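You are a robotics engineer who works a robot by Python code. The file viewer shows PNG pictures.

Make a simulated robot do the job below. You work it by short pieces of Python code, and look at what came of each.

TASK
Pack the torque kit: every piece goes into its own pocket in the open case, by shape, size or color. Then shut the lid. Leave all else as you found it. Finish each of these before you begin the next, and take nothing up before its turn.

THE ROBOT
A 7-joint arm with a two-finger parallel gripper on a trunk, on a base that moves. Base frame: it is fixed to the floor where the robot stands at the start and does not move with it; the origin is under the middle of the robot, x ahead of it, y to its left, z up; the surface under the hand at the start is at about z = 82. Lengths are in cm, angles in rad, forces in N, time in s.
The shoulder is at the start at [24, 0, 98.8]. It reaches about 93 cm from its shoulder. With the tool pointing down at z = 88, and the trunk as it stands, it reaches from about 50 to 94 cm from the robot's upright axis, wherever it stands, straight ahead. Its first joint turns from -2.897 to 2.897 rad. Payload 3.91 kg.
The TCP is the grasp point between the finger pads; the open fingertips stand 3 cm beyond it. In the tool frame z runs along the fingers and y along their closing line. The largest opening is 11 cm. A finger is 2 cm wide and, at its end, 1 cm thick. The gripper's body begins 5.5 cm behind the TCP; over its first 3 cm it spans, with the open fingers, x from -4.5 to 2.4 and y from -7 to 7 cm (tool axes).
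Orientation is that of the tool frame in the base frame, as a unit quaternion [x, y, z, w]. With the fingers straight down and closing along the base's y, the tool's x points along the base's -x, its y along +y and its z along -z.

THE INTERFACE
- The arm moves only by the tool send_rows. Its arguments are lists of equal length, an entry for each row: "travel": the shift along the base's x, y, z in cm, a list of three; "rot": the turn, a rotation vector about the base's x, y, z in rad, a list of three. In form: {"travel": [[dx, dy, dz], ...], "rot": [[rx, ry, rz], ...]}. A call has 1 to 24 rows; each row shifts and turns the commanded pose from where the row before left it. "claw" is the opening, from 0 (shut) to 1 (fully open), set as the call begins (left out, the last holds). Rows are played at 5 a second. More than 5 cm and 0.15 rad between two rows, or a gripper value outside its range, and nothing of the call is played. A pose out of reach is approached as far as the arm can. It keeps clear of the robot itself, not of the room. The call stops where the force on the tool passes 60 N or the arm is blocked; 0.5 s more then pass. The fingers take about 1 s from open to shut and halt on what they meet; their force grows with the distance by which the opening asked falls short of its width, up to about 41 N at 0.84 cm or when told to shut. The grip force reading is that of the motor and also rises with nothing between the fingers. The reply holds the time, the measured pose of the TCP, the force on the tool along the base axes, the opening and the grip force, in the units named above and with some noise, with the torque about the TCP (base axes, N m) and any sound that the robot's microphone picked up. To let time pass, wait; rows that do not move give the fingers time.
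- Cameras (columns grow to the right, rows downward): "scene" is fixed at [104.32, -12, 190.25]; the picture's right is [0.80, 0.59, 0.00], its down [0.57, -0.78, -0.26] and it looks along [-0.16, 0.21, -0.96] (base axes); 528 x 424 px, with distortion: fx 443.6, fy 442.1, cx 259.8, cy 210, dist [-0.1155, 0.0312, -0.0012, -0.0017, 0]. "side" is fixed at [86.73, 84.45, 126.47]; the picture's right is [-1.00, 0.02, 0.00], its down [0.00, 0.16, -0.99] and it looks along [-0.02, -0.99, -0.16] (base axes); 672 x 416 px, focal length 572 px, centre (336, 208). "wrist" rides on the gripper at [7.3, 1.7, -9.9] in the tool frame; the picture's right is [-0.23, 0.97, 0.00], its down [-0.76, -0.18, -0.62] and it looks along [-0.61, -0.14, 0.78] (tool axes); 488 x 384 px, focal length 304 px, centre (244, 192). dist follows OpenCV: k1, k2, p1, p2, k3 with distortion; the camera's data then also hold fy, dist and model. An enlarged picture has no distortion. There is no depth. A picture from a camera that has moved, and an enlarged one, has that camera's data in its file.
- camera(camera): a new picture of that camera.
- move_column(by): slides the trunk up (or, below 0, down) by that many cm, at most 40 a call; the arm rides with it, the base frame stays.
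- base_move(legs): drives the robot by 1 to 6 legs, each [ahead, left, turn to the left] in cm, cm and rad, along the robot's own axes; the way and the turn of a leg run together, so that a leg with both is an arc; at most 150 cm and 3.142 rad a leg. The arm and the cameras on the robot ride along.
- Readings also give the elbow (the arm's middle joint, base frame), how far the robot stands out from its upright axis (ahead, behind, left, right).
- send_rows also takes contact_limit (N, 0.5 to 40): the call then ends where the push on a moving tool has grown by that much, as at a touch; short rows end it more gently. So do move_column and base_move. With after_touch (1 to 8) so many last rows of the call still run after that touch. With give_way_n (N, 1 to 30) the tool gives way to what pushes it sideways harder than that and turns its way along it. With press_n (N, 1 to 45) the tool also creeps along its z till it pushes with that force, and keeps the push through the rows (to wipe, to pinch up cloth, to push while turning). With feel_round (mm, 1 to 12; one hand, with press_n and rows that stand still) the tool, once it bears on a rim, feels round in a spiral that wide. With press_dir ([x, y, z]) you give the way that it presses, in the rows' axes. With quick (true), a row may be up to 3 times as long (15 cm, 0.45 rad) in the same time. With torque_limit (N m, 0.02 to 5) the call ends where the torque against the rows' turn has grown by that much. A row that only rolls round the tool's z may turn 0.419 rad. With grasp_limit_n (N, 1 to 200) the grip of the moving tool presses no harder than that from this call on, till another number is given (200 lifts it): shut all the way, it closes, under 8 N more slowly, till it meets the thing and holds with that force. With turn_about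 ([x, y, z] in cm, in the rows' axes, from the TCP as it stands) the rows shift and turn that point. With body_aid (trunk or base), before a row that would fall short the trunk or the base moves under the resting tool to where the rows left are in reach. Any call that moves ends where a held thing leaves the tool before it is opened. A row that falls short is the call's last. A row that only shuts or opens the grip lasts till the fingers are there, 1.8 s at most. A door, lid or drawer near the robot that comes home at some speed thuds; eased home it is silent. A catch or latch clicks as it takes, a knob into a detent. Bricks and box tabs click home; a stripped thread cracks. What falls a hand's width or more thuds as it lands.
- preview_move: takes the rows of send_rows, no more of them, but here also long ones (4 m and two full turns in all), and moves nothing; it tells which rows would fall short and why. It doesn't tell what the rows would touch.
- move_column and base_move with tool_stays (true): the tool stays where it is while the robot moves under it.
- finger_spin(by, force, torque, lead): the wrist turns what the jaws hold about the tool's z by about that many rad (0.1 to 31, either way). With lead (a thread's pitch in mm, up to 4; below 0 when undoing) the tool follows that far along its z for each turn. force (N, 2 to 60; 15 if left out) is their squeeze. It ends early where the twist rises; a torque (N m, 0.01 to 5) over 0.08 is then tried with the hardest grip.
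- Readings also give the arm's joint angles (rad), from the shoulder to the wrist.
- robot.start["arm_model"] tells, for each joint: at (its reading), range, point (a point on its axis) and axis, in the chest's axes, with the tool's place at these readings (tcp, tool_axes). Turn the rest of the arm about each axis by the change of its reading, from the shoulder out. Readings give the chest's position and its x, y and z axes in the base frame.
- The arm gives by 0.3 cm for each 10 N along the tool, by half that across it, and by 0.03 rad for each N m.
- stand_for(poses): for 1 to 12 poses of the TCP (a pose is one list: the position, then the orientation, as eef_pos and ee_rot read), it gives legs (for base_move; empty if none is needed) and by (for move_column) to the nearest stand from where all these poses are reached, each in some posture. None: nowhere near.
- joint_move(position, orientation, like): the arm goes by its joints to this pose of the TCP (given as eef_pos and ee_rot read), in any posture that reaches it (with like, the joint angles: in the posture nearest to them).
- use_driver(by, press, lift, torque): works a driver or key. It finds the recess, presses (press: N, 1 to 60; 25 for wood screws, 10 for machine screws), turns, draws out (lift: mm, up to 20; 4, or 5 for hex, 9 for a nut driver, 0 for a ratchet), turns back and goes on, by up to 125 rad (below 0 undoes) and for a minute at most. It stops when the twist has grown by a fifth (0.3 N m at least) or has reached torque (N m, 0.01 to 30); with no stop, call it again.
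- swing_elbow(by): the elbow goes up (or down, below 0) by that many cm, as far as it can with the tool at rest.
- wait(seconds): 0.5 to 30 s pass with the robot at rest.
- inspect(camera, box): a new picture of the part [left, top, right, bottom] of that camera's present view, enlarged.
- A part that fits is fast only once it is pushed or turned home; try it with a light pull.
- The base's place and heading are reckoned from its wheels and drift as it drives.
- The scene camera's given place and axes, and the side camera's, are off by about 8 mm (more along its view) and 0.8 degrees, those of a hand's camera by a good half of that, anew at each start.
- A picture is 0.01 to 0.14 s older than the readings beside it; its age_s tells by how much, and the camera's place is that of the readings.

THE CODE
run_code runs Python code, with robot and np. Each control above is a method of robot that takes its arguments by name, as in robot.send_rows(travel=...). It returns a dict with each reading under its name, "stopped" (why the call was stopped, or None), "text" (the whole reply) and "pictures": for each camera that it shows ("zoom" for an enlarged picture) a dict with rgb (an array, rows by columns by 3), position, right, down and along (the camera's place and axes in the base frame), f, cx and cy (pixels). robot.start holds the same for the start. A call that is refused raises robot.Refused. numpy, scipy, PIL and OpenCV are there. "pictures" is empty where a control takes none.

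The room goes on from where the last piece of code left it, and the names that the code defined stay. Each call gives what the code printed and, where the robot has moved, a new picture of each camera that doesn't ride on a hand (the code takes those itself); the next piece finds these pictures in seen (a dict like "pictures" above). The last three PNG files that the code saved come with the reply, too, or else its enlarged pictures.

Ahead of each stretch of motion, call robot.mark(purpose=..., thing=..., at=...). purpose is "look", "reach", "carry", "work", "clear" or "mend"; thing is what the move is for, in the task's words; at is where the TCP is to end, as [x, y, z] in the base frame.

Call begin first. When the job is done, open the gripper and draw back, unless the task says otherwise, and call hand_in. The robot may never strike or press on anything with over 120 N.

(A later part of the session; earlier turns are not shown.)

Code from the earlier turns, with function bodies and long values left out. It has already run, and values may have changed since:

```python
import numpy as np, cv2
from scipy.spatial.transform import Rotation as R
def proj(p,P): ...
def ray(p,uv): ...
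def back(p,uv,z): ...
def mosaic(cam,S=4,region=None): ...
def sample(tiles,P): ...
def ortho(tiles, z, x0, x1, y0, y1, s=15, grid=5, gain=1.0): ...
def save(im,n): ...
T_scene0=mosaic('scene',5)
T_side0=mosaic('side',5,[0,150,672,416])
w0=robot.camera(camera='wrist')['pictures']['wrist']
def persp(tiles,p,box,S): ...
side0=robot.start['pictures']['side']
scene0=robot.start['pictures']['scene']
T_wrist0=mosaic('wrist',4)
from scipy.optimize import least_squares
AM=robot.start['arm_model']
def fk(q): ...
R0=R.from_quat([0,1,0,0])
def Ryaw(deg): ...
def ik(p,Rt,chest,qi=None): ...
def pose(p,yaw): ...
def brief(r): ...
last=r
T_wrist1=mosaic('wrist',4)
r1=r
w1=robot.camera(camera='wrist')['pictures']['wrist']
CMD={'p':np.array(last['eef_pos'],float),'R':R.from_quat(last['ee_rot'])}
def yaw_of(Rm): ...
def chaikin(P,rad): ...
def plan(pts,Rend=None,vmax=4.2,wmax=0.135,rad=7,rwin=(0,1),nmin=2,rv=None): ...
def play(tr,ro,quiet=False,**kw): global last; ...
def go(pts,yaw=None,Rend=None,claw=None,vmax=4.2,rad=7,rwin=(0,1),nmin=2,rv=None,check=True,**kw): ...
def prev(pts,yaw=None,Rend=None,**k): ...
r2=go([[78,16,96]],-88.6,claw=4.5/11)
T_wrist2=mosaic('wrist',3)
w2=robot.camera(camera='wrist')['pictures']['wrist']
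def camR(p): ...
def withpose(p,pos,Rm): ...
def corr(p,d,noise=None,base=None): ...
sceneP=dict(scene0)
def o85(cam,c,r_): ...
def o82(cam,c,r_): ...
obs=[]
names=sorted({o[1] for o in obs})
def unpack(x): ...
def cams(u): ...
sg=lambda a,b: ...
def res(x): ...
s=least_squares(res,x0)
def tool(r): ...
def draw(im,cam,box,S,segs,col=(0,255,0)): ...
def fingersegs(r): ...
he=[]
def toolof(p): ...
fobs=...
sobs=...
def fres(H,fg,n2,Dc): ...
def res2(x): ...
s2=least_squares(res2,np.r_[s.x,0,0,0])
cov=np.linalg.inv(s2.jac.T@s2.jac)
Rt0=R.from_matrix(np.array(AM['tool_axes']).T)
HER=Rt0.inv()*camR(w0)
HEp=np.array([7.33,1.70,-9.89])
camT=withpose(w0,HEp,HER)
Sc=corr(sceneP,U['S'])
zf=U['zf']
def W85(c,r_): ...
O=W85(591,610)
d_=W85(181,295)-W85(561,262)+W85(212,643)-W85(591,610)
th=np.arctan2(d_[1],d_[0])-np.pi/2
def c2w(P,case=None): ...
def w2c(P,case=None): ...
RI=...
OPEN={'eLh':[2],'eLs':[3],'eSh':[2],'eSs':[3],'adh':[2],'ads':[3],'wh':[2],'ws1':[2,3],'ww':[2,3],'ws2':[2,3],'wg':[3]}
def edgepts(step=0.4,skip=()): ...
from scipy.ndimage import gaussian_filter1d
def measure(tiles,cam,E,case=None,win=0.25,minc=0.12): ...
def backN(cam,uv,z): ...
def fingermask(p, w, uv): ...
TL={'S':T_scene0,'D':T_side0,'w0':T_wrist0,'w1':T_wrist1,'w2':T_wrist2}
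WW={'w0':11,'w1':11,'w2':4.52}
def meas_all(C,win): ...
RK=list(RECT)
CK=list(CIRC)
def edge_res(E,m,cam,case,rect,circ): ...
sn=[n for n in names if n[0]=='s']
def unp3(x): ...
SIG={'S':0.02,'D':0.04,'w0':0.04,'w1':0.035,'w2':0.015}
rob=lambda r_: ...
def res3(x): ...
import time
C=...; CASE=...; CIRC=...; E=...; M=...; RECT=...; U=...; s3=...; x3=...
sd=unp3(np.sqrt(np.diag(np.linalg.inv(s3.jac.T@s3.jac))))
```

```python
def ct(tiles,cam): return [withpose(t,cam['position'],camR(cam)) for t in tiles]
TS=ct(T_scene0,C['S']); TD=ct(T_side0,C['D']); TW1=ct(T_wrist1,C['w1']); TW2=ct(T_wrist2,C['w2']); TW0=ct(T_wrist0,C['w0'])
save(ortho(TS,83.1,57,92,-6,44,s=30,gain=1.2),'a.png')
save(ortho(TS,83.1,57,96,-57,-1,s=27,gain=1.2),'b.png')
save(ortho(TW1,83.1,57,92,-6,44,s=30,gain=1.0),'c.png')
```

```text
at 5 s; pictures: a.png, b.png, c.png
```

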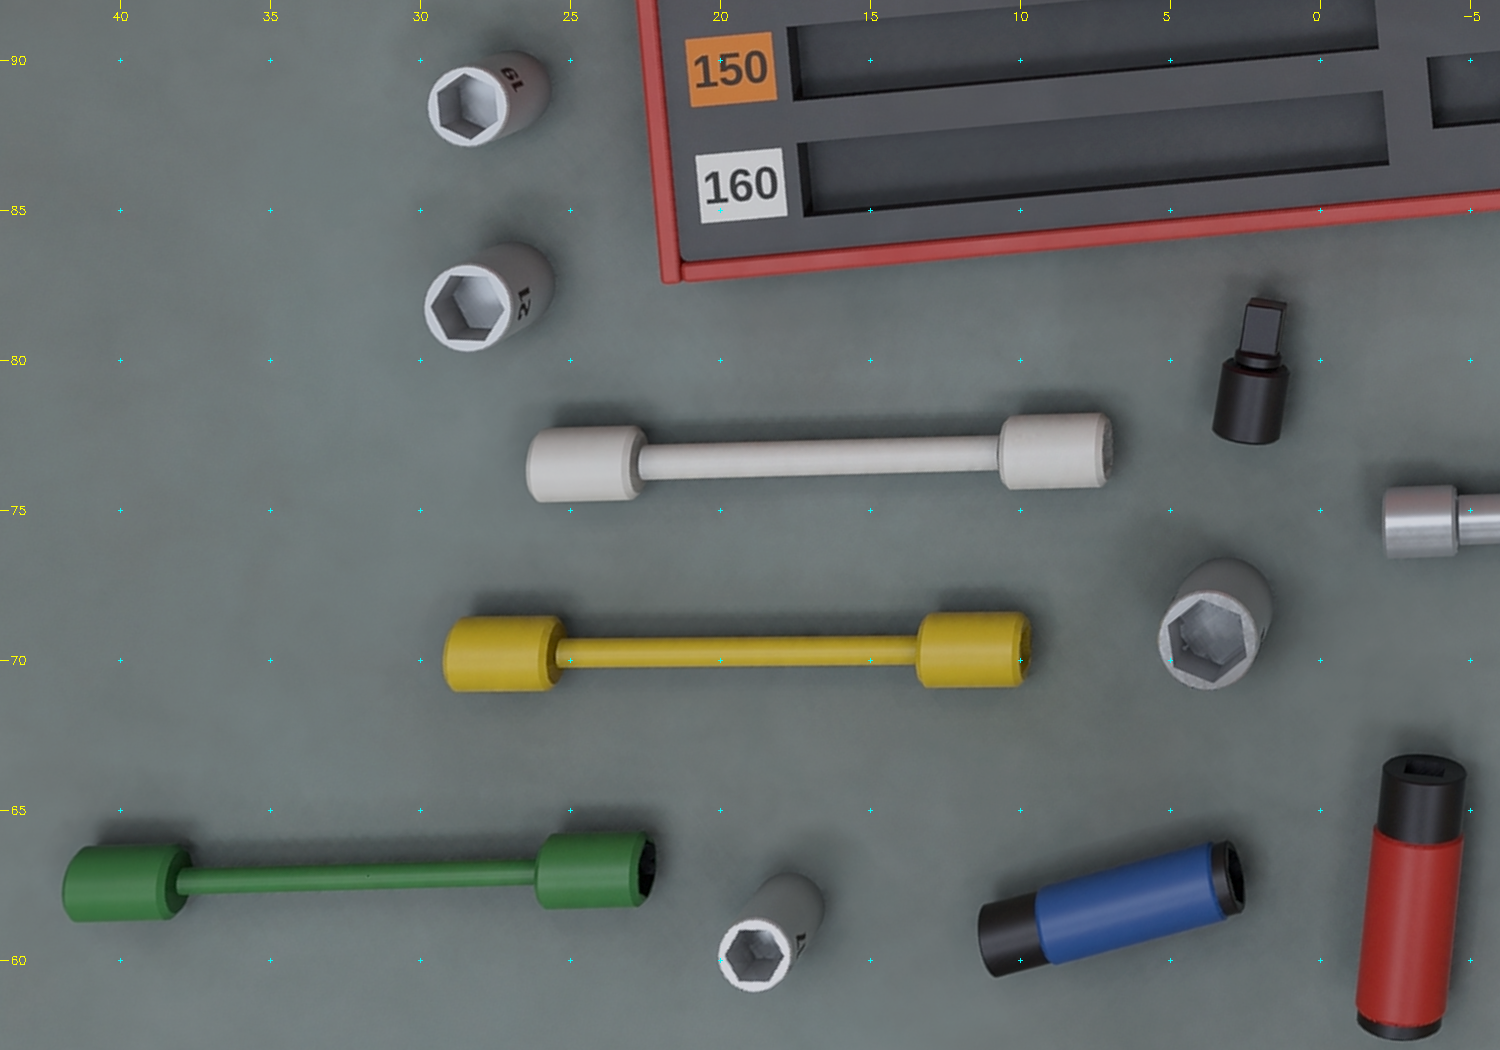

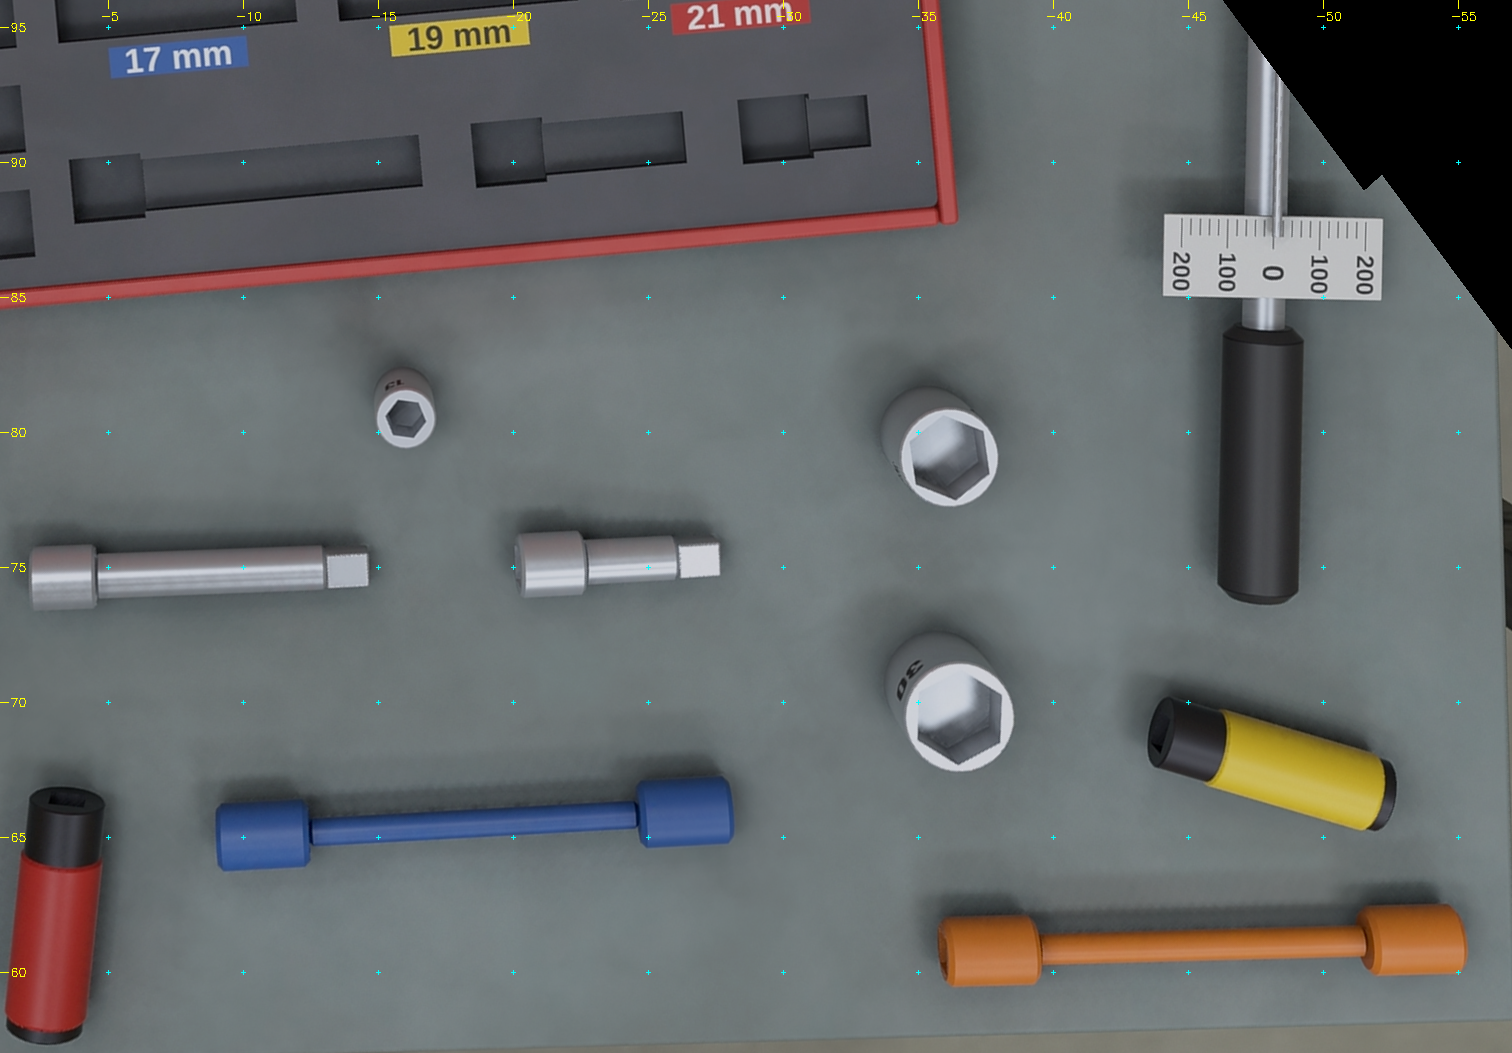

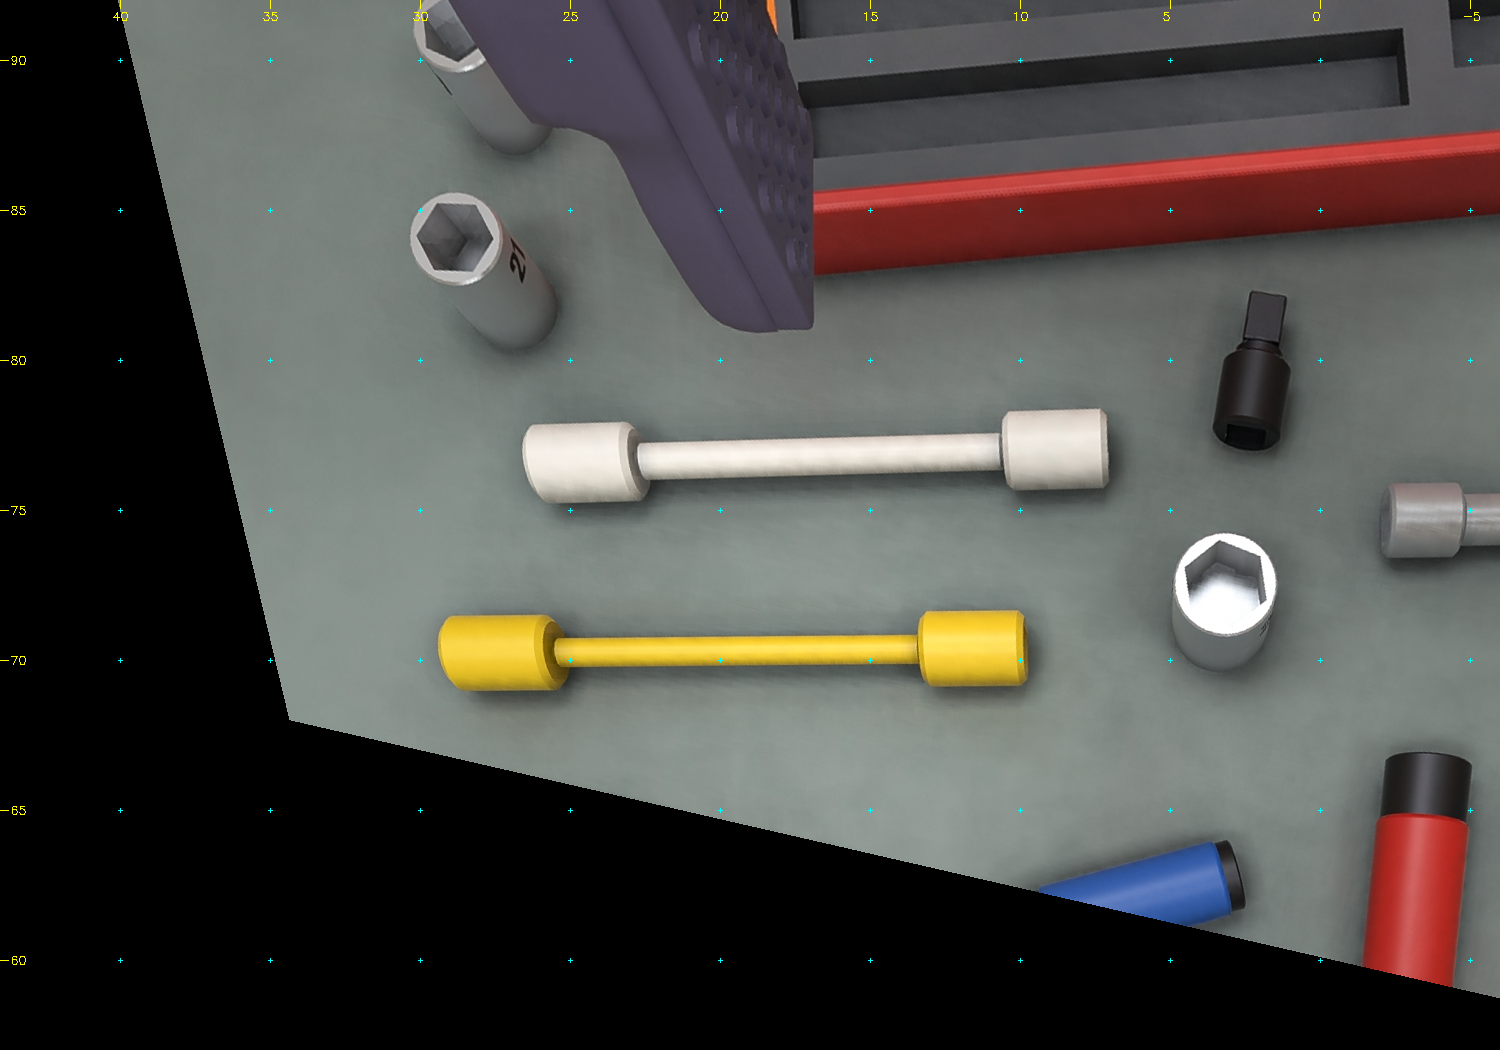

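```python
ANG=np.linspace(0,2*np.pi,48,endpoint=False)
def cyl(s0,s1,r_,ch=0.0):
    rings=[(s0,r_-ch),(s0+ch,r_),(s1-ch,r_),(s1,r_-ch)] if ch>0 else [(s0,r_),(s1,r_)]
    return np.concatenate([np.stack([np.full(48,s_),rr*np.cos(ANG),rr*np.sin(ANG)],1) for s_,rr in rings])
def sq(s0,s1,h,roll=0):
    P=np.array([[s_,a*h,b*h] for s_ in (s0,s1) for a in (1,-1) for b in (1,-1)]); return R.from_euler('x',roll).apply(P)
def shape(kind,d):
    if kind=='stick': L,r_,e,rs,ch=d; return [cyl(-L/2,-L/2+e,r_,ch),cyl(L/2-e,L/2,r_,ch),cyl(-L/2+e,L/2-e,rs)]
    if kind=='lug': L,r_,rb,a,b,ch=d; return [cyl(-L/2,L/2,rb,ch),cyl(-L/2+a,L/2-b,r_,0.03)]   # drive end at -s
    if kind=='ext': L,r_,e,rs,t,h,ch=d; return [cyl(-L/2,-L/2+e,r_,ch),cyl(-L/2+e,L/2-t,rs,0.03),sq(L/2-t,L/2,h)]   # head at -s
    if kind=='sock': L,r_,ch=d; return [cyl(-L,0,r_,ch)]   # origin at the top
def place(parts,ps):
    Rm=R.from_euler('ZY',[ps[3],-ps[4]]); return [Rm.apply(p)+ps[:3] for p in parts]
def hulls(cam,parts): return [cv2.convexHull(proj(cam,p).astype(np.float32))[:,0] for p in parts]
def sdist(h,uv):
    h=h.astype(float); a=h; b=np.roll(h,-1,0); e=b-a; l2=(e*e).sum(1)+1e-12
    d=uv[:,None,:]-a[None]; t=np.clip((d*e).sum(-1)/l2,0,1); dist=np.linalg.norm(d-t[...,None]*e,axis=-1).min(1)
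    cr=e[None,:,0]*d[...,1]-e[None,:,1]*d[...,0]; inside=(cr>=-1e-9).all(1)|(cr<=1e-9).all(1)
    return np.where(inside,-dist,dist)
def pix(tiles,cam,uv):
    P=cam['position']+50*(cam['along']+((uv[...,0]-cam['cx'])/cam['f'])[...,None]*cam['right']+((uv[...,1]-cam['cy'])/cam['f'])[...,None]*cam['down'])
    return sample(ct(tiles,cam),P).astype(float)
def outline(tiles,cam,parts,win,w=None,stepcm=0.2,thr=12):
    Hs=hulls(cam,parts); dist=np.linalg.norm(parts[0].mean(0)-cam['position']); ppc=cam['f']/dist
    pts=[];ns=[];ks=[]
    for k,h in enumerate(Hs):
        hh=np.r_[h,h[:1]].astype(float); s_=np.r_[0,np.cumsum(np.linalg.norm(np.diff(hh,axis=0),axis=1))]
        ss=np.arange(0,s_[-1],stepcm*ppc); f=lambda q:np.stack([np.interp(q%s_[-1],s_,hh[:,0]),np.interp(q%s_[-1],s_,hh[:,1])],1)
        p=f(ss); tg=f(ss+0.05*ppc)-f(ss-0.05*ppc); n=np.stack([tg[:,1],-tg[:,0]],1); n/=np.linalg.norm(n,axis=1)[:,None]
        n*=np.sign(((p-h.mean(0))*n).sum(1))[:,None]; ok=np.ones(len(p),bool)
        for j,h2 in enumerate(Hs):
            if j!=k: ok&=sdist(h2,p)>0.04*ppc
        pts.append(p[ok]);ns.append(n[ok]);ks+= [k]*ok.sum()
    p=np.concatenate(pts);n=np.concatenate(ns);ks=np.array(ks)
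    if w is not None:
        ok=~fingermask(None,w,p); p,n,ks=p[ok],n[ok],ks[ok]
    if len(p)==0: return p,ks,ppc
    dt=min(0.015*ppc,0.1); m=int(win*ppc/dt)+10; t=np.arange(-m,m+1)*dt
    pr=pix(tiles,cam,p[:,None]+t[None,:,None]*n[:,None]); valid=pr.sum(-1).min(1)>6
    g=np.linalg.norm(gaussian_filter1d(pr,0.17/dt,axis=1,order=1),axis=-1)/dt
    out=[];ko=[]
    for i in np.where(valid)[0]:
        j=10+np.argmax(g[i,10:-10])
        if j<=10 or j>=len(t)-11 or g[i,j]<thr: continue
        w_=np.clip(g[i,j-4:j+5]-0.5*g[i,j],0,None); out.append(p[i]+n[i]*(w_*t[j-4:j+5]).sum()/w_.sum()); ko.append(ks[i])
    return np.array(out).reshape(-1,2),np.array(ko),ppc
def fitpiece(kind,ps,d,views,sps,sdim,wins=(0.3,0.15,0.08),verbose=True):
    ps=np.array(ps,float); d=np.array(d,float); x0=np.r_[ps,d]; sg_=np.r_[sps,sdim*np.ones(len(d))]; free=np.where(sg_>0)[0]; x=x0.copy()
    for win in wins:
        parts=place(shape(kind,x[5:]),x[:5]); O=[outline(t,c,parts,win,w) for t,c,w in views]
        def f(y):
            xx=x.copy(); xx[free]=y; parts=place(shape(kind,xx[5:]),xx[:5]); out=[(y-x0[free])/sg_[free]]
            for (t,c,w),(uv,ks,ppc) in zip(views,O):
                if len(uv)==0: continue
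                for k,h in enumerate(hulls(c,parts)):
                    if (ks==k).any(): out.append(0.5*rob(sdist(h,uv[ks==k])/ppc/max(0.015,win/6)))
            return np.concatenate(out)
        def jac(y):
            f0=f(y); return np.stack([(f(y+np.eye(len(y))[i]*(2e-3 if free[i] not in (3,4) else 3e-4))-f0)/(2e-3 if free[i] not in (3,4) else 3e-4) for i in range(len(y))],1)
        s_=least_squares(f,x[free],jac=jac,x_scale='jac',max_nfev=10); x[free]=s_.x
    sd_=np.zeros(len(x)); sd_[free]=np.sqrt(np.diag(np.linalg.inv(s_.jac.T@s_.jac)))
    if verbose: print(kind,'pos',x[:3],'yaw %.2f pitch %.2f'%tuple(np.degrees(x[3:5])),'dims',x[5:],'n',[len(o[0]) for o in O],'med %.3f'%(np.median(np.abs(s_.fun))*2*0.015),'sd',sd_[:3],np.degrees(sd_[3:5]).round(2))
    return x[:5],x[5:]
V0=[(T_scene0,C['S'],None),(T_wrist0,C['w0'],11),(T_wrist1,C['w1'],11)]
rad=np.radians
PC={}
for k,(x,y,yw,rs) in {'160':(76.7,16.7,-88.6,.58),'110':(70.3,19.4,-89.6,.48),'90':(62.8,32.1,-88.6,.43),'135':(65.5,-18.6,-87,.52),'150':(60.95,-45.6,-88.6,.55)}.items():
    V=V0+([(T_wrist2,C['w2'],4.52)] if k in('160','110') else [(T_side0,C['D'],None)] if k in ('135','150') else [])
    ps,d=fitpiece('stick',[x,y,83.1,rad(yw),0],[19,1.17,3.4,rs,.15],V,[.5,.5,.3,.05,0],0.15); PC[k]=('stick',ps,d)
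```

```text
stick pos [76.755 16.579 83.174] yaw -88.42 pitch 0.00 dims [18.996  1.195  3.4    0.556  0.205] n [216, 207, 265, 160] med 0.009 sd [0.001 0.003 0.003] [0.01 0.  ]
stick pos [70.289 19.32  83.175] yaw -89.47 pitch 0.00 dims [18.992  1.192  3.392  0.457  0.201] n [221, 214, 291, 152] med 0.013 sd [0.001 0.003 0.003] [0.01 0.  ]
stick pos [62.817 31.892 83.211] yaw -88.43 pitch 0.00 dims [18.974  1.172  3.406  0.409  0.194] n [195, 291, 0] med 0.006 sd [0.002 0.004 0.004] [0.01 0.  ]
stick pos [ 65.537 -18.526  83.193] yaw -86.83 pitch 0.00 dims [19.01   1.181  3.4    0.484  0.2  ] n [223, 216, 233, 117] med 0.010 sd [0.001 0.004 0.004] [0.01 0.  ]
stick pos [ 61.003 -45.439  83.137] yaw -88.48 pitch 0.00 dims [19.034  1.195  3.407  0.518  0.214] n [272, 0, 0, 108] med 0.006 sd [0.003 0.005 0.007] [0.02 0.  ]
at 5 s; pictures: none, as the robot has not moved
```

```python
VD=[(T_side0,C['D'],None)]
for k,(x,y,yw,r_) in {'l17':(61.75,6.9,-75.5,1.28),'l19':(67.65,-48.0,-106.5,1.4),'l21':(62.1,-3.05,175,1.5)}.items():
    ps,d=fitpiece('lug',[x,y,82+r_,rad(yw),0],[8.5,r_,r_-.1,2.1,.4,.1],V0+VD,[.5,.5,.2,.05,0],0.15); PC[k]=('lug',ps,d)
for k,(x,y,yw,L) in {'eL':(74.8,-8.35,-88.3,12.5),'eS':(75.2,-23.9,-88.3,7.5),'ad':(79.6,2.1,-6,4.5)}.items():
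    ps,d=fitpiece('ext',[x,y,83.1,rad(yw),0],[L,1.15,2.4,.8,1.55,.635,.12],V0+VD,[.5,.5,.2,.05,.05],0.1); PC[k]=('ext',ps,d)
for k in CK:
    p=U['sp']['s'+k]; ps,d=fitpiece('sock',[p[0],p[1],p[2],0,np.pi/2],[p[2]-82,CIRC[k][2]-.06,.08],V0+VD,[.3,.3,.2,0,0],0.1); PC[k]=('sock',ps,d)
def overlay(tiles,cam,items,box,S,gain=1.3):
    im=persp(ct(tiles,cam),cam,box,S); im=np.ascontiguousarray((255*(im/255.)**(1/gain)).astype(np.uint8))
    for kind,ps,d in items:
        for h in hulls(cam,place(shape(kind,d),ps)):
            cv2.polylines(im,[(((h-np.array(box[:2]))*S-0.5)*16).round().astype(np.int32)],True,(0,255,0),1,cv2.LINE_AA,4)
    return im
save(overlay(T_wrist1,C['w1'],PC.values(),[0,0,300,210],5),'a.png')
save(overlay(T_side0,C['D'],PC.values(),[330,280,510,416],8),'b.png')
```

```text
lug pos [61.768  6.914 83.271] yaw -75.26 pitch 0.00 dims [8.535 1.251 1.158 2.118 0.544 0.12 ] n [101, 110, 64, 43] med 0.013 sd [0.002 0.005 0.006] [0.05 0.  ]
lug pos [ 67.79  -48.002  83.338] yaw -106.02 pitch 0.00 dims [8.524 1.399 1.255 2.079 0.58  0.045] n [138, 0, 0, 37] med 0.009 sd [0.004 0.006 0.01 ] [0.06 0.  ]
lug pos [62.281 -3.107 83.432] yaw 174.08 pitch 0.00 dims [8.505 1.511 1.408 2.105 0.573 0.063] n [114, 118, 108, 113] med 0.013 sd [0.004 0.002 0.004] [0.05 0.  ]
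ext pos [74.769 -8.421 82.964] yaw -88.38 pitch -2.28 dims [12.377  1.142  2.291  0.79   1.613  0.593  0.094] n [139, 89, 137, 77] med 0.008 sd [0.002 0.007 0.004] [0.03 0.06]
ext pos [ 75.212 -23.876  82.992] yaw -88.38 pitch -5.47 dims [7.427 1.14  2.351 0.787 1.619 0.59  0.098] n [91, 32, 90, 46] med 0.007 sd [0.002 0.009 0.005] [0.06 0.12]
ext pos [79.672  2.132 83.096] yaw -9.15 pitch -0.14 dims [4.481 1.128 2.414 0.765 1.652 0.604 0.13 ] n [62, 59, 62, 67] med 0.009 sd [0.005 0.003 0.005] [0.14 0.23]
sock pos [ 81.122 -15.961  85.833] yaw 0.00 pitch 90.00 dims [3.894 1.091 0.092] n [33, 0, 40, 52] med 0.012 sd [0.004 0.006 0.021] [0. 0.]
sock pos [61.338 18.018 85.558] yaw 0.00 pitch 90.00 dims [3.87  1.195 0.294] n [42, 38, 0, 0] med 0.016 sd [0.006 0.006 0.047] [0. 0.]
sock pos [88.87  27.241 85.712] yaw 0.00 pitch 90.00 dims [3.721 1.3   0.025] n [32, 49, 0, 0] med 0.017 sd [0.008 0.007 0.044] [0. 0.]
sock pos [82.285 27.351 85.606] yaw 0.00 pitch 90.00 dims [ 3.873  1.423 -0.003] n [45, 20, 43, 0] med 0.020 sd [0.006 0.007 0.019] [0. 0.]
sock pos [71.527  3.316 85.812] yaw 0.00 pitch 90.00 dims [ 3.813  1.612 -0.003] n [55, 53, 59, 58] med 0.018 sd [0.004 0.004 0.013] [0. 0.]
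sock pos [ 79.715 -35.515  85.82 ] yaw 0.00 pitch 90.00 dims [3.895 1.794 0.152] n [41, 80, 74, 60] med 0.016 sd [0.004 0.006 0.019] [0. 0.]
sock pos [ 70.369 -35.903  86.015] yaw 0.00 pitch 90.00 dims [4.07  1.979 0.072] n [71, 47, 63, 82] med 0.013 sd [0.003 0.005 0.011] [0. 0.]
at 5 s; pictures: a.png, b.png
```

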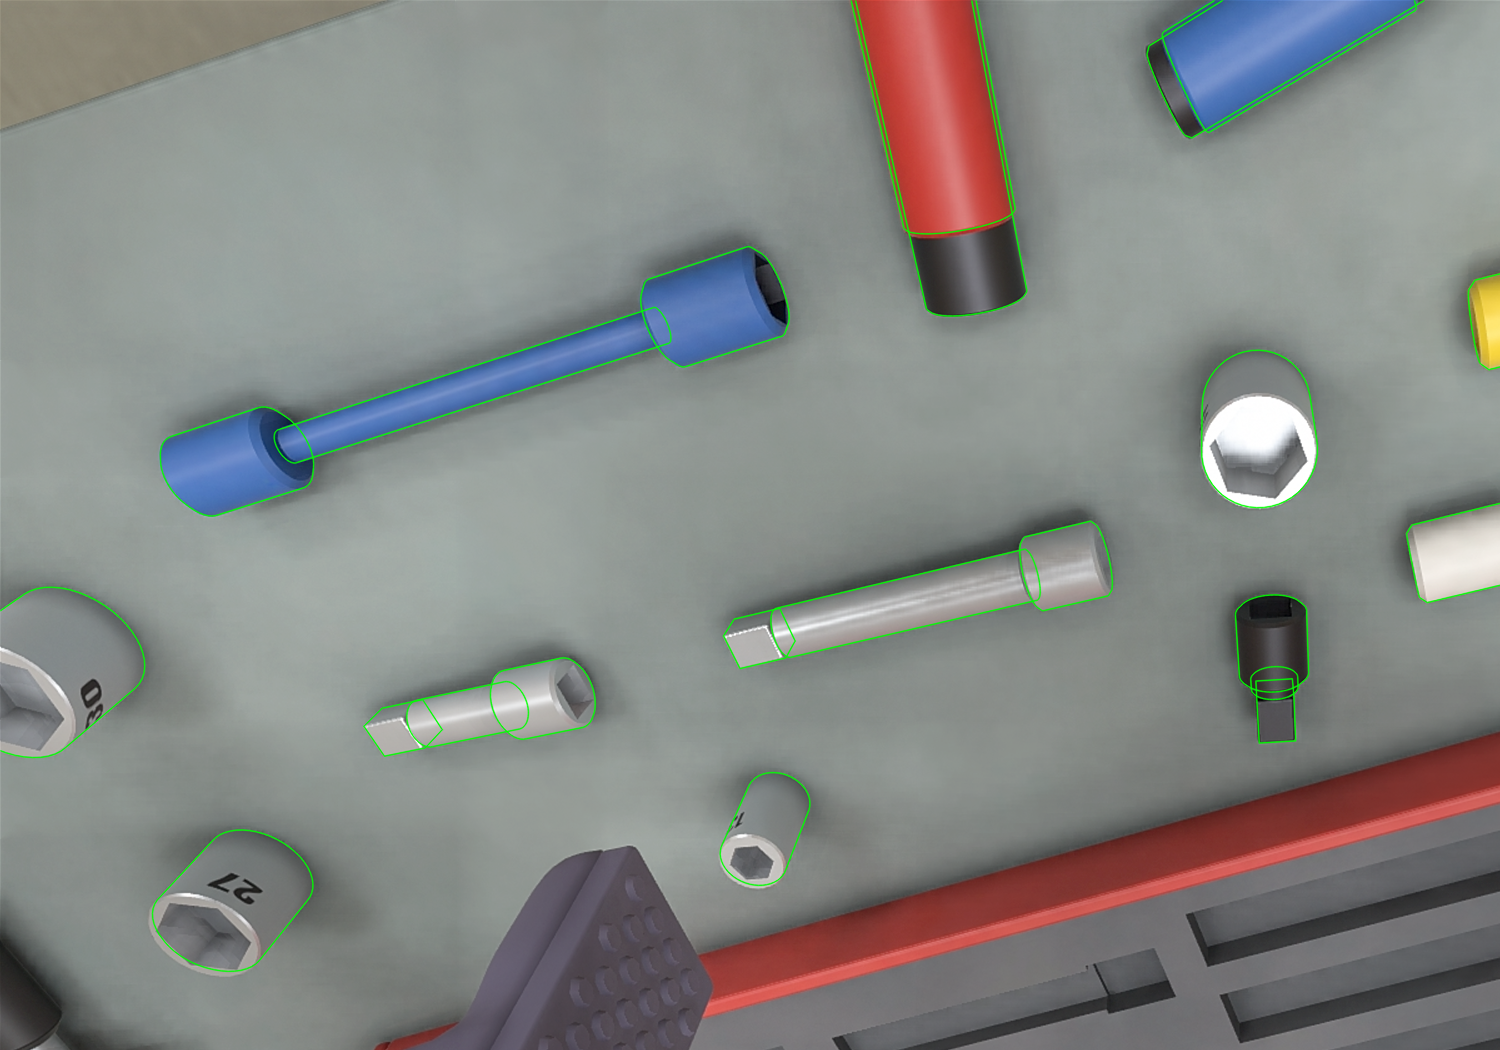

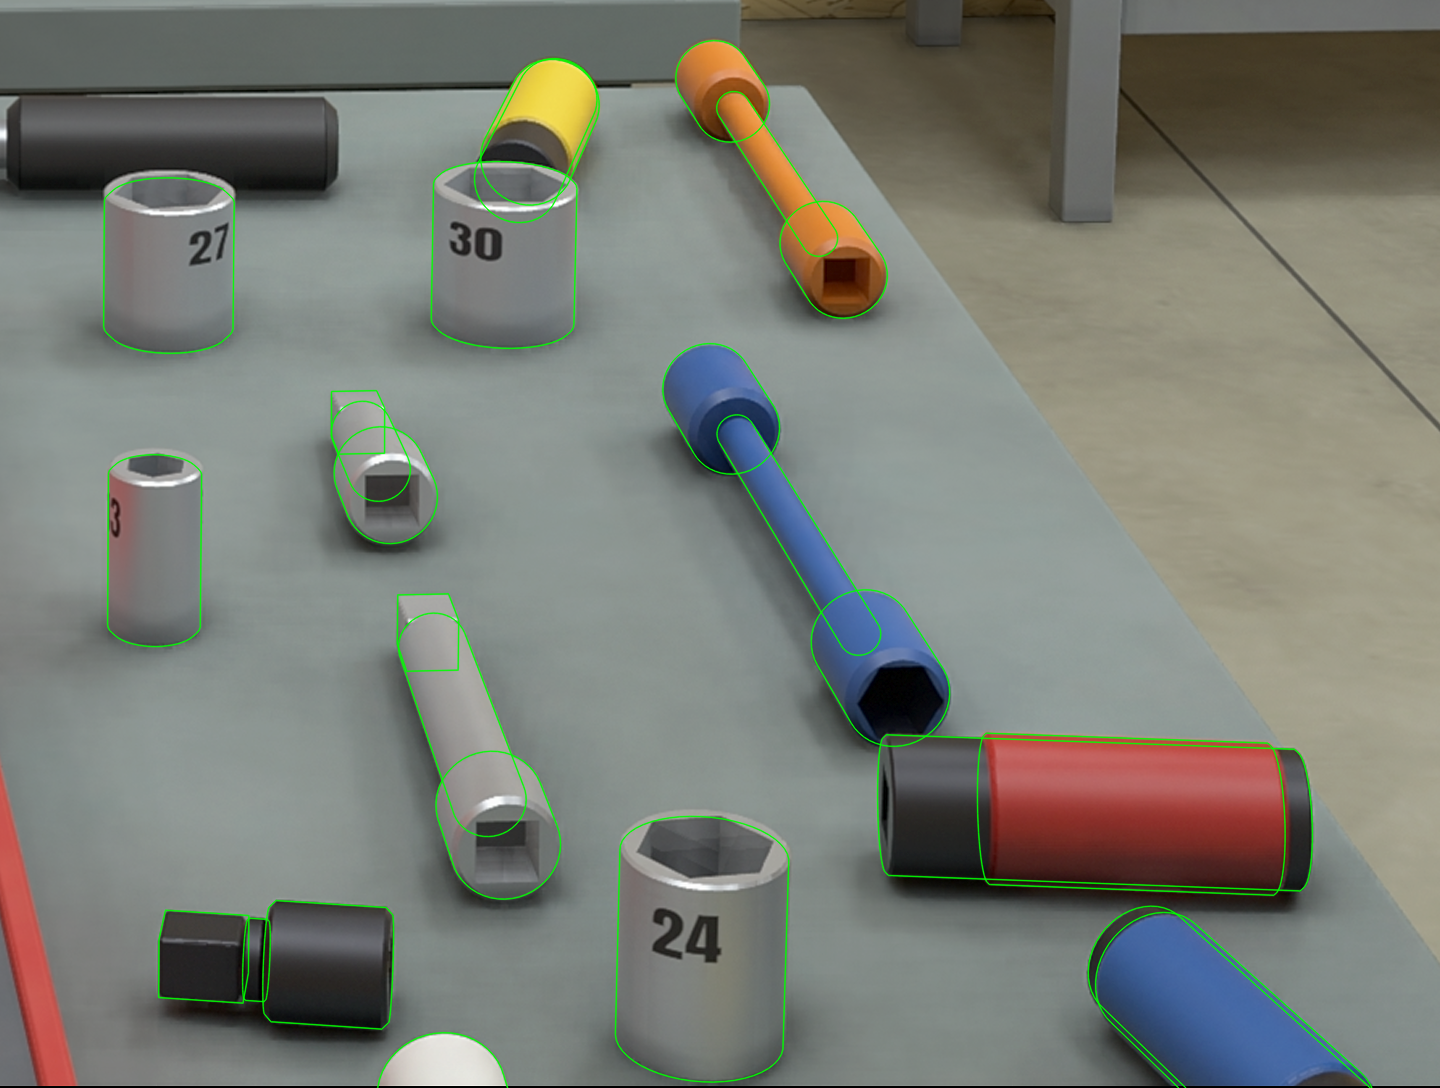

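```python
HC=U['H'].copy(); SCAM=C['S']; DCAM=C['D']
def wcam(): return robot.camera(camera='wrist')['pictures']['wrist']
HEL=[]
def sync(show=True):
    w=wcam(); p,Rt=toolof(w)
    if show: print('   cam-tool',p,'vs cmd',(p-CMD['p']),(Rt*CMD['R'].inv()).as_rotvec().round(4))
    pr,Rr=tool(last); HEL.append(np.r_[Rt.inv().apply(pr-p),(Rt.inv()*Rr).as_rotvec()])
    CMD['p']=p; CMD['R']=Rt; return w
def grip(claw=0.0,**kw): return play([[0,0,0]],[[0,0,0]],claw=float(claw),**kw)
sync()
k='160'; kind,ps,d=PC[k]
tgt=np.array([ps[0],ps[1],83.18-0.4+3])
robot.mark(purpose='reach',thing='white torque stick',at=tgt.tolist())
r=go([tgt+[0,0,4],tgt],np.degrees(ps[3]),claw=3.2/11,vmax=3)
wg=sync()
Tw=mosaic('wrist',2)
save(overlay(Tw,corr(wg,HC),[PC[k]],[0,0,488,300],3),'a.png')
```

```text
cam-tool [78.134 15.957 96.112] vs cmd [ 0.134 -0.043  0.112] [-0.005  0.002 -0.005]
t 6.7 pos [76.57, 16.6, 85.67] err [-0.19  0.02 -0.11] [ 0.    -0.006  0.001] yaw -88.4 F [0.0, -0.2, 0.0] T [0.01, -0.04, -0.03] w 3.22 gf 0.1
    q [0.358, 1.81, -1.562, 1.813, -1.342, 1.522, -0.147] elbow [68.73, -18.8, 107.52] chest [24.84, -9.86, 98.66] ["joints allow a turn about the tool's z of: [3.142, -2.793]"]
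   cam-tool [76.697 16.509 85.673] vs cmd [-0.058 -0.07  -0.107] [-0.001 -0.005  0.002]
at 7 s; pictures: scene, side, a.png
```

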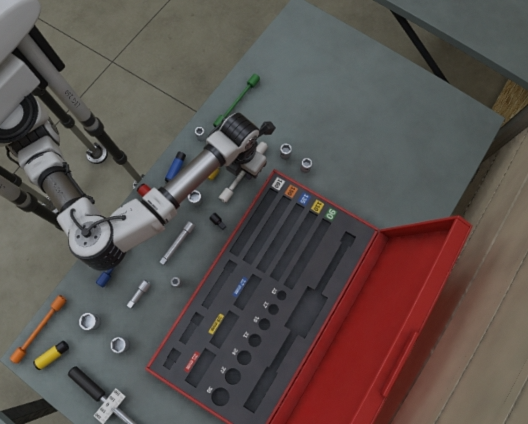

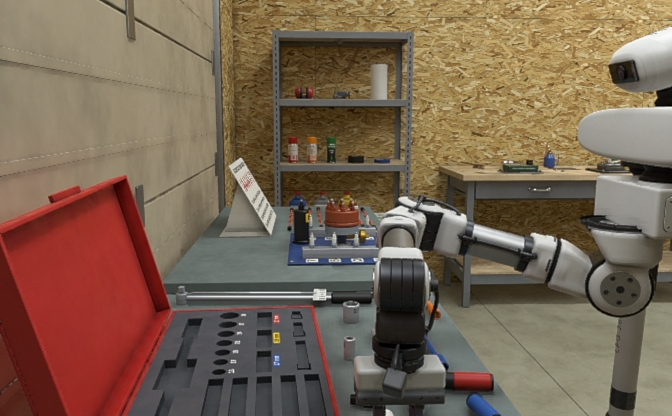

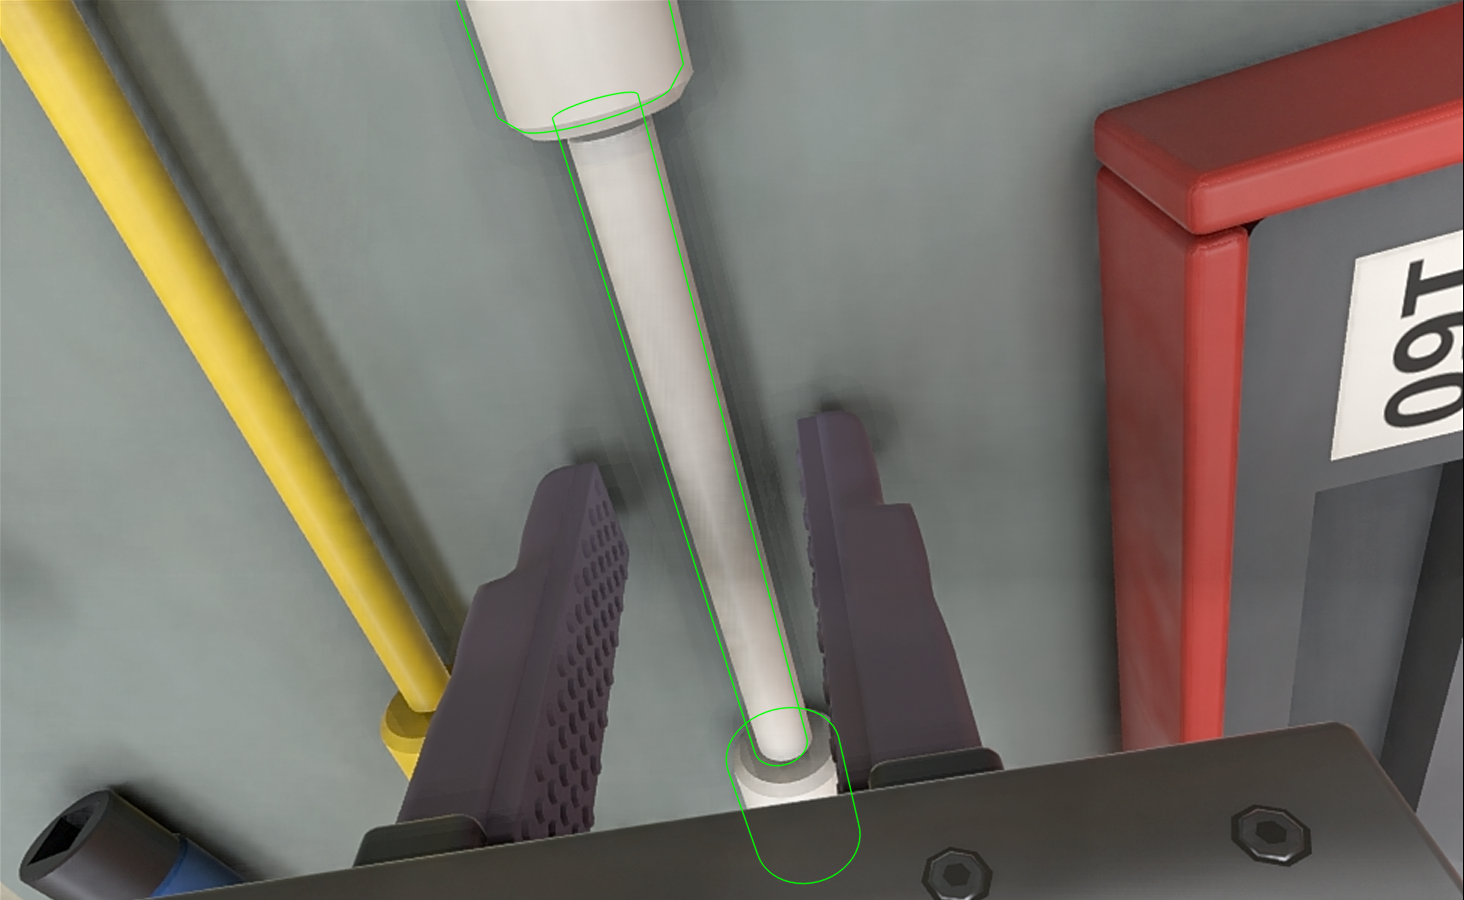

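```python
CT=corr(camT,HC)
def inhand(tiles,kind,d,ps0,w,sps=(.3,.2,.2,.02,.02),wins=(0.3,0.15,0.08)):
    # pose in a level frame riding with the tool: x'=-tool x, y'=tool y, z'=-tool z
    return fitpiece(kind,ps0,d,[(tiles,CL,w)],list(sps),0,wins=wins)[0]
CL=withpose(CT,R0.apply(CT['position']),R0*camR(CT))
D_ST=lambda k:np.array([19.0,1.2,3.4,{'160':.556,'150':.52,'135':.49,'110':.457,'90':.42}[k],0.2])
h=inhand(Tw,'stick',D_ST('160'),[0,0,-2.5,0,0],3.22)
robot.mark(purpose='reach',thing='white torque stick',at=tgt.tolist())
r=grip(0)
Tw=mosaic('wrist',2); h=inhand(Tw,'stick',D_ST('160'),h,r['gripper_width'])
sync()
CYAW=np.degrees(CASE[3])-90
def pocket(k): v=RECT[k]; return c2w([(v[0]+v[1])/2,(v[2]+v[3])/2])
pk=pocket('160'); print(pk,CYAW)
off=Ryaw(CYAW).apply(R0.inv().apply(h[:3])); print(off)
hov=pk+[0,0,2.2]-off
robot.mark(purpose='carry',thing='white torque stick',at=(hov-[0,0,1.7]).tolist())
p=CMD['p']
r=go([[p[0],p[1],92.5],[hov[0],hov[1],92.5],hov],CYAW,vmax=3,rad=4)
wg=sync()
Tw=mosaic('wrist',2.5); h=inhand(Tw,'stick',D_ST('160'),h,r['gripper_width'])
save(overlay(Tw,CL,[('stick',h,D_ST('160'))],[0,0,488,300],3),'a.png')
```

```text
stick pos [ 0.043  0.152 -2.514] yaw -0.03 pitch 0.07 dims [19.     1.2    3.4    0.556  0.2  ] n [115] med 0.004 sd [0.017 0.009 0.053] [0.09 0.43]
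t 7.7 pos [76.57, 16.71, 85.88] err [-0.13  0.2   0.21] [ 0.002 -0.001 -0.002] yaw -88.4 F [0.0, 0.1, 0.0] T [0.01, -0.03, 0.0] w 1.04 gf 41.3
    q [0.358, 1.81, -1.56, 1.813, -1.34, 1.524, -0.147] elbow [68.73, -18.8, 107.52] chest [24.84, -9.86, 98.66] ['mean force: [-0.12, 0.16, 0.01]', "joints allow a turn about the tool's z of: [3.142, -2.793]"]
stick pos [ 0.064  0.015 -2.571] yaw 0.08 pitch 0.71 dims [19.     1.2    3.4    0.556  0.2  ] n [71] med 0.004 sd [0.017 0.02  0.095] [0.19 0.83]
   cam-tool [76.665 16.671 85.803] vs cmd [-0.032  0.162  0.13 ] [ 0.     0.001 -0.   ]
[87.224  7.129 85.386] -84.88545200024845
[ 0.021 -0.062 -2.571]
t 10.1 pos [87.3, 7.04, 89.96] err [ 0.1  -0.15 -0.2 ] [-0. -0. -0.] yaw -84.9 F [0.2, 0.3, -2.6] T [0.02, 0.05, -0.01] w 1.04 gf 40.9
    q [0.489, 1.813, -1.513, 1.555, -1.328, 1.63, -0.576] elbow [67.46, -23.11, 107.23] chest [24.86, -9.86, 98.65] ["joints allow a turn about the tool's z of: [3.665, -2.443]"]
   cam-tool [87.275  7.005 90.08 ] vs cmd [ 0.071 -0.186 -0.078] [-0.001  0.    -0.001]
stick pos [ 0.067  0.016 -2.55 ] yaw 0.10 pitch 0.86 dims [19.     1.2    3.4    0.556  0.2  ] n [70] med 0.003 sd [0.017 0.02  0.094] [0.19 0.81]
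at 10 s; pictures: scene, side, a.png
```

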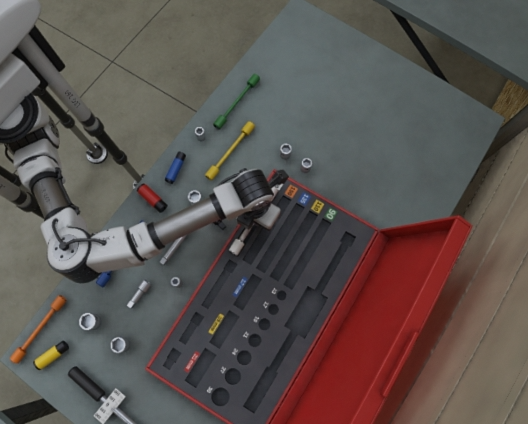

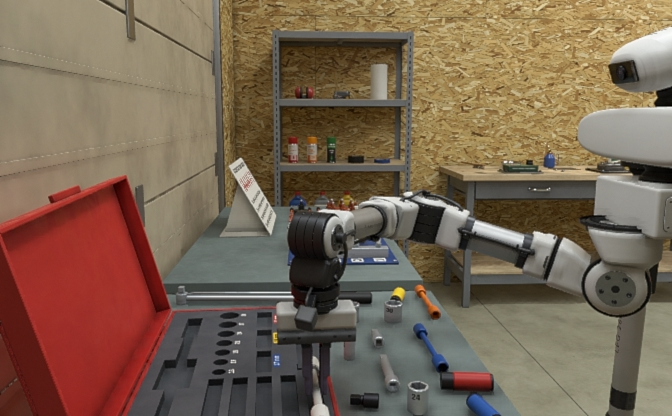

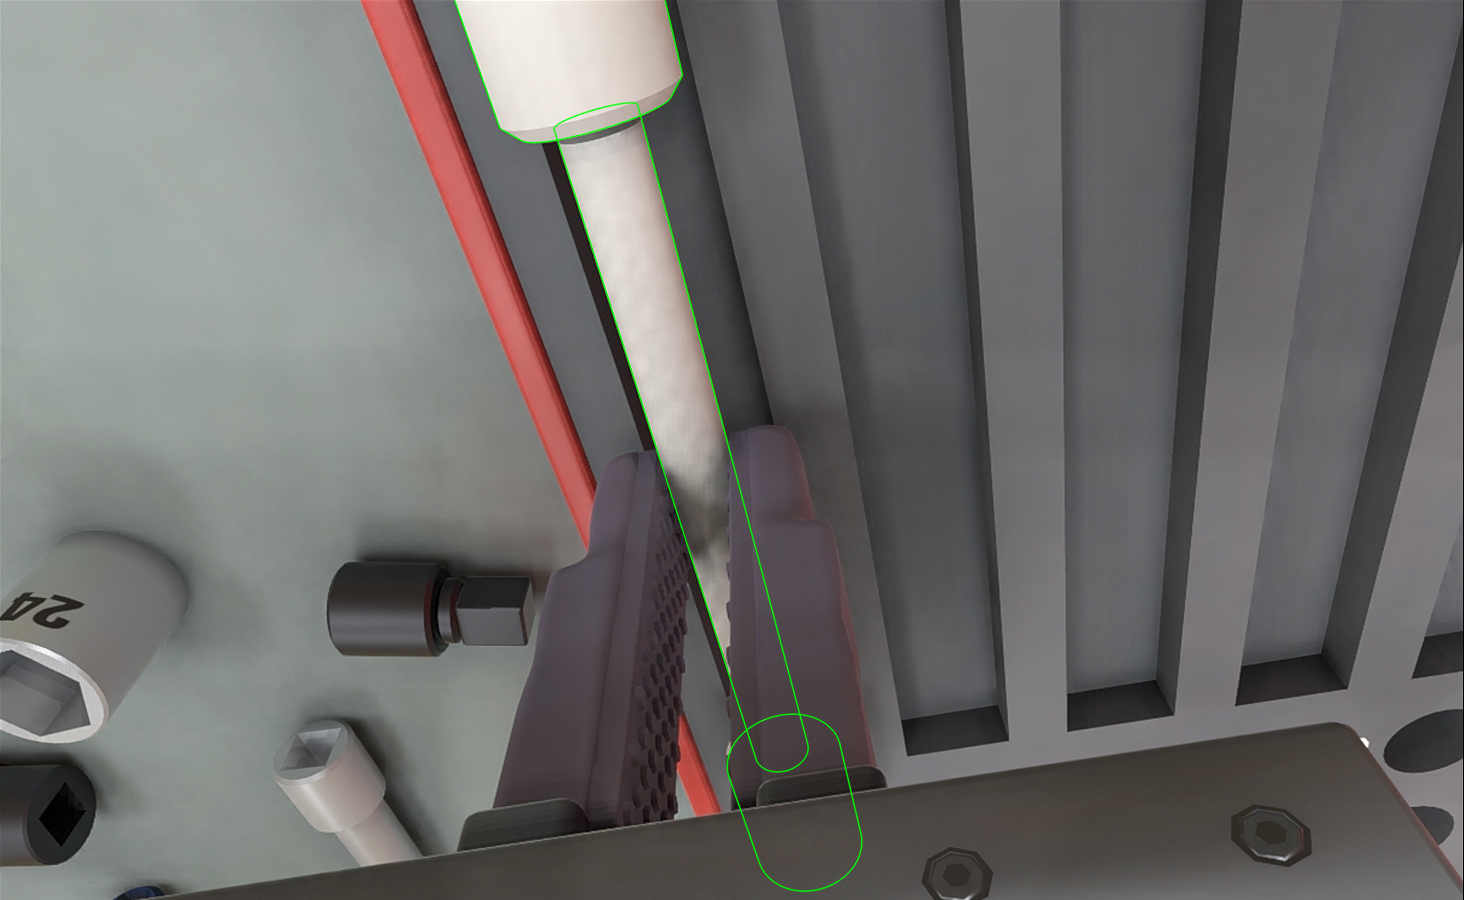

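```python
def camfrom(p,Rt): return withpose(CT,p+Rt.apply(CT['position']),Rt*camR(CT))
def toworld(kind,d,h,p,Rt):
    return [p+Rt.apply(R0.inv().apply(q)) for q in place(shape(kind,d),h)]
FILLED={}
def filledparts():
    out=[]
    for k,(kind,ps,d) in FILLED.items(): out+=place(shape(kind,d),ps)
    return out
def localize(tiles,w,p0,R_0,held=None,sp=0.2,sr=0.003,wins=(0.3,0.12),verbose=True):
    E=edgepts(); x=np.zeros(6); A=c2w(np.array([e[2:4] for e in E]))
    T=lambda x:(p0+x[:3],R.from_rotvec(x[3:])*R_0)
    for win in wins:
        cam=camfrom(*T(x)); uv=proj(cam,A); ok=((A-cam['position'])@cam['along']>2)&(uv[:,0]>3)&(uv[:,0]<485)&(uv[:,1]>3)&(uv[:,1]<381)
        ok&=~fingermask(None,w,uv); dist=np.linalg.norm(A-cam['position'],axis=1); ok&=dist<45
        occ=filledparts()+(toworld(*held,*T(x)) if held else [])
        for q in occ:
            if ((q-cam['position'])@cam['along']).min()>1: ok&=sdist(hulls(cam,[q])[0],uv)>0.08*304/dist
        E2=[e for e,o in zip(E,ok) if o]; m=measure(tiles,cam,E2,win=win)
        f=lambda y:np.r_[0.5*rob(edge_res(E2,m,camfrom(*T(y)),CASE,RECT,CIRC)/max(0.012,win/10)),y/sg(sp,sr)]
        s_=least_squares(f,x,x_scale='jac'); x=s_.x
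    sd_=np.sqrt(np.diag(np.linalg.inv(s_.jac.T@s_.jac)))
    if verbose: print('   loc n',len(m),'med %.4f'%np.median(np.abs(edge_res(E2,m,camfrom(*T(x)),CASE,RECT,CIRC))),'shift',x[:3],(x[3:]*1000).round(1),'sd',sd_[:3],(sd_[3:]*1000).round(1))
    return T(x)
def piecepose(h,p,Rt):
    c=p+Rt.apply(R0.inv().apply(h[:3])); ax=Rt.apply(R0.inv().apply(R.from_euler('ZY',[h[3],-h[4]]).apply([1,0,0])))
    return np.r_[c,np.arctan2(ax[1],ax[0]),np.arcsin(ax[2])]
pL,RL=localize(Tw,1.04,CMD['p'],CMD['R'],('stick',D_ST('160'),h))
print(pL,yaw_of(RL),(RL*Ryaw(CYAW).inv()).as_rotvec())
pp=piecepose(h,pL,RL); print(w2c(pp[:3])-w2c(pk),np.degrees(pp[3:]),CYAW)
def around(cam,camname,P,S=6,m=8):
    base={'scene':scene0,'side':side0}[camname]; uv=proj(base,np.array(P)); H_,W_=base['rgb'].shape[:2]
    lo=uv.min(0)-m; hi=uv.max(0)+m; w,h_=W_/S,H_/S; c=(lo+hi)/2; ext=np.maximum(hi-lo,[w,h_]); lo=np.clip(c-ext/2,0,[W_-w,H_-h_]); hi=np.clip(np.maximum(c+ext/2,lo+[w,h_]),0,[W_,H_])
    return mosaic(camname,S,[lo[0],lo[1],hi[0],hi[1]])
Ts=around(SCAM,'scene',np.concatenate(place(shape('stick',D_ST('160')),pp)))
uv=proj(SCAM,np.concatenate(place(shape('stick',D_ST('160')),pp))); box=list(uv.min(0)-12)+list(uv.max(0)+12)
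save(overlay(Ts,SCAM,[('stick',pp,D_ST('160'))],box,9),'a.png')
```

```text
loc n 149 med 0.0024 shift [-0.03   0.068 -0.057] [ 1.7 -0.9 -1.3] sd [0.005 0.031 0.014] [1.7 1.  0.7]
[87.245  7.074 90.023] -84.99150222683522 [ 0.    -0.001 -0.002]
[ 0.033 -0.122  2.086] [-84.897   0.842] -84.88545200024845
at 10 s; pictures: a.png
```

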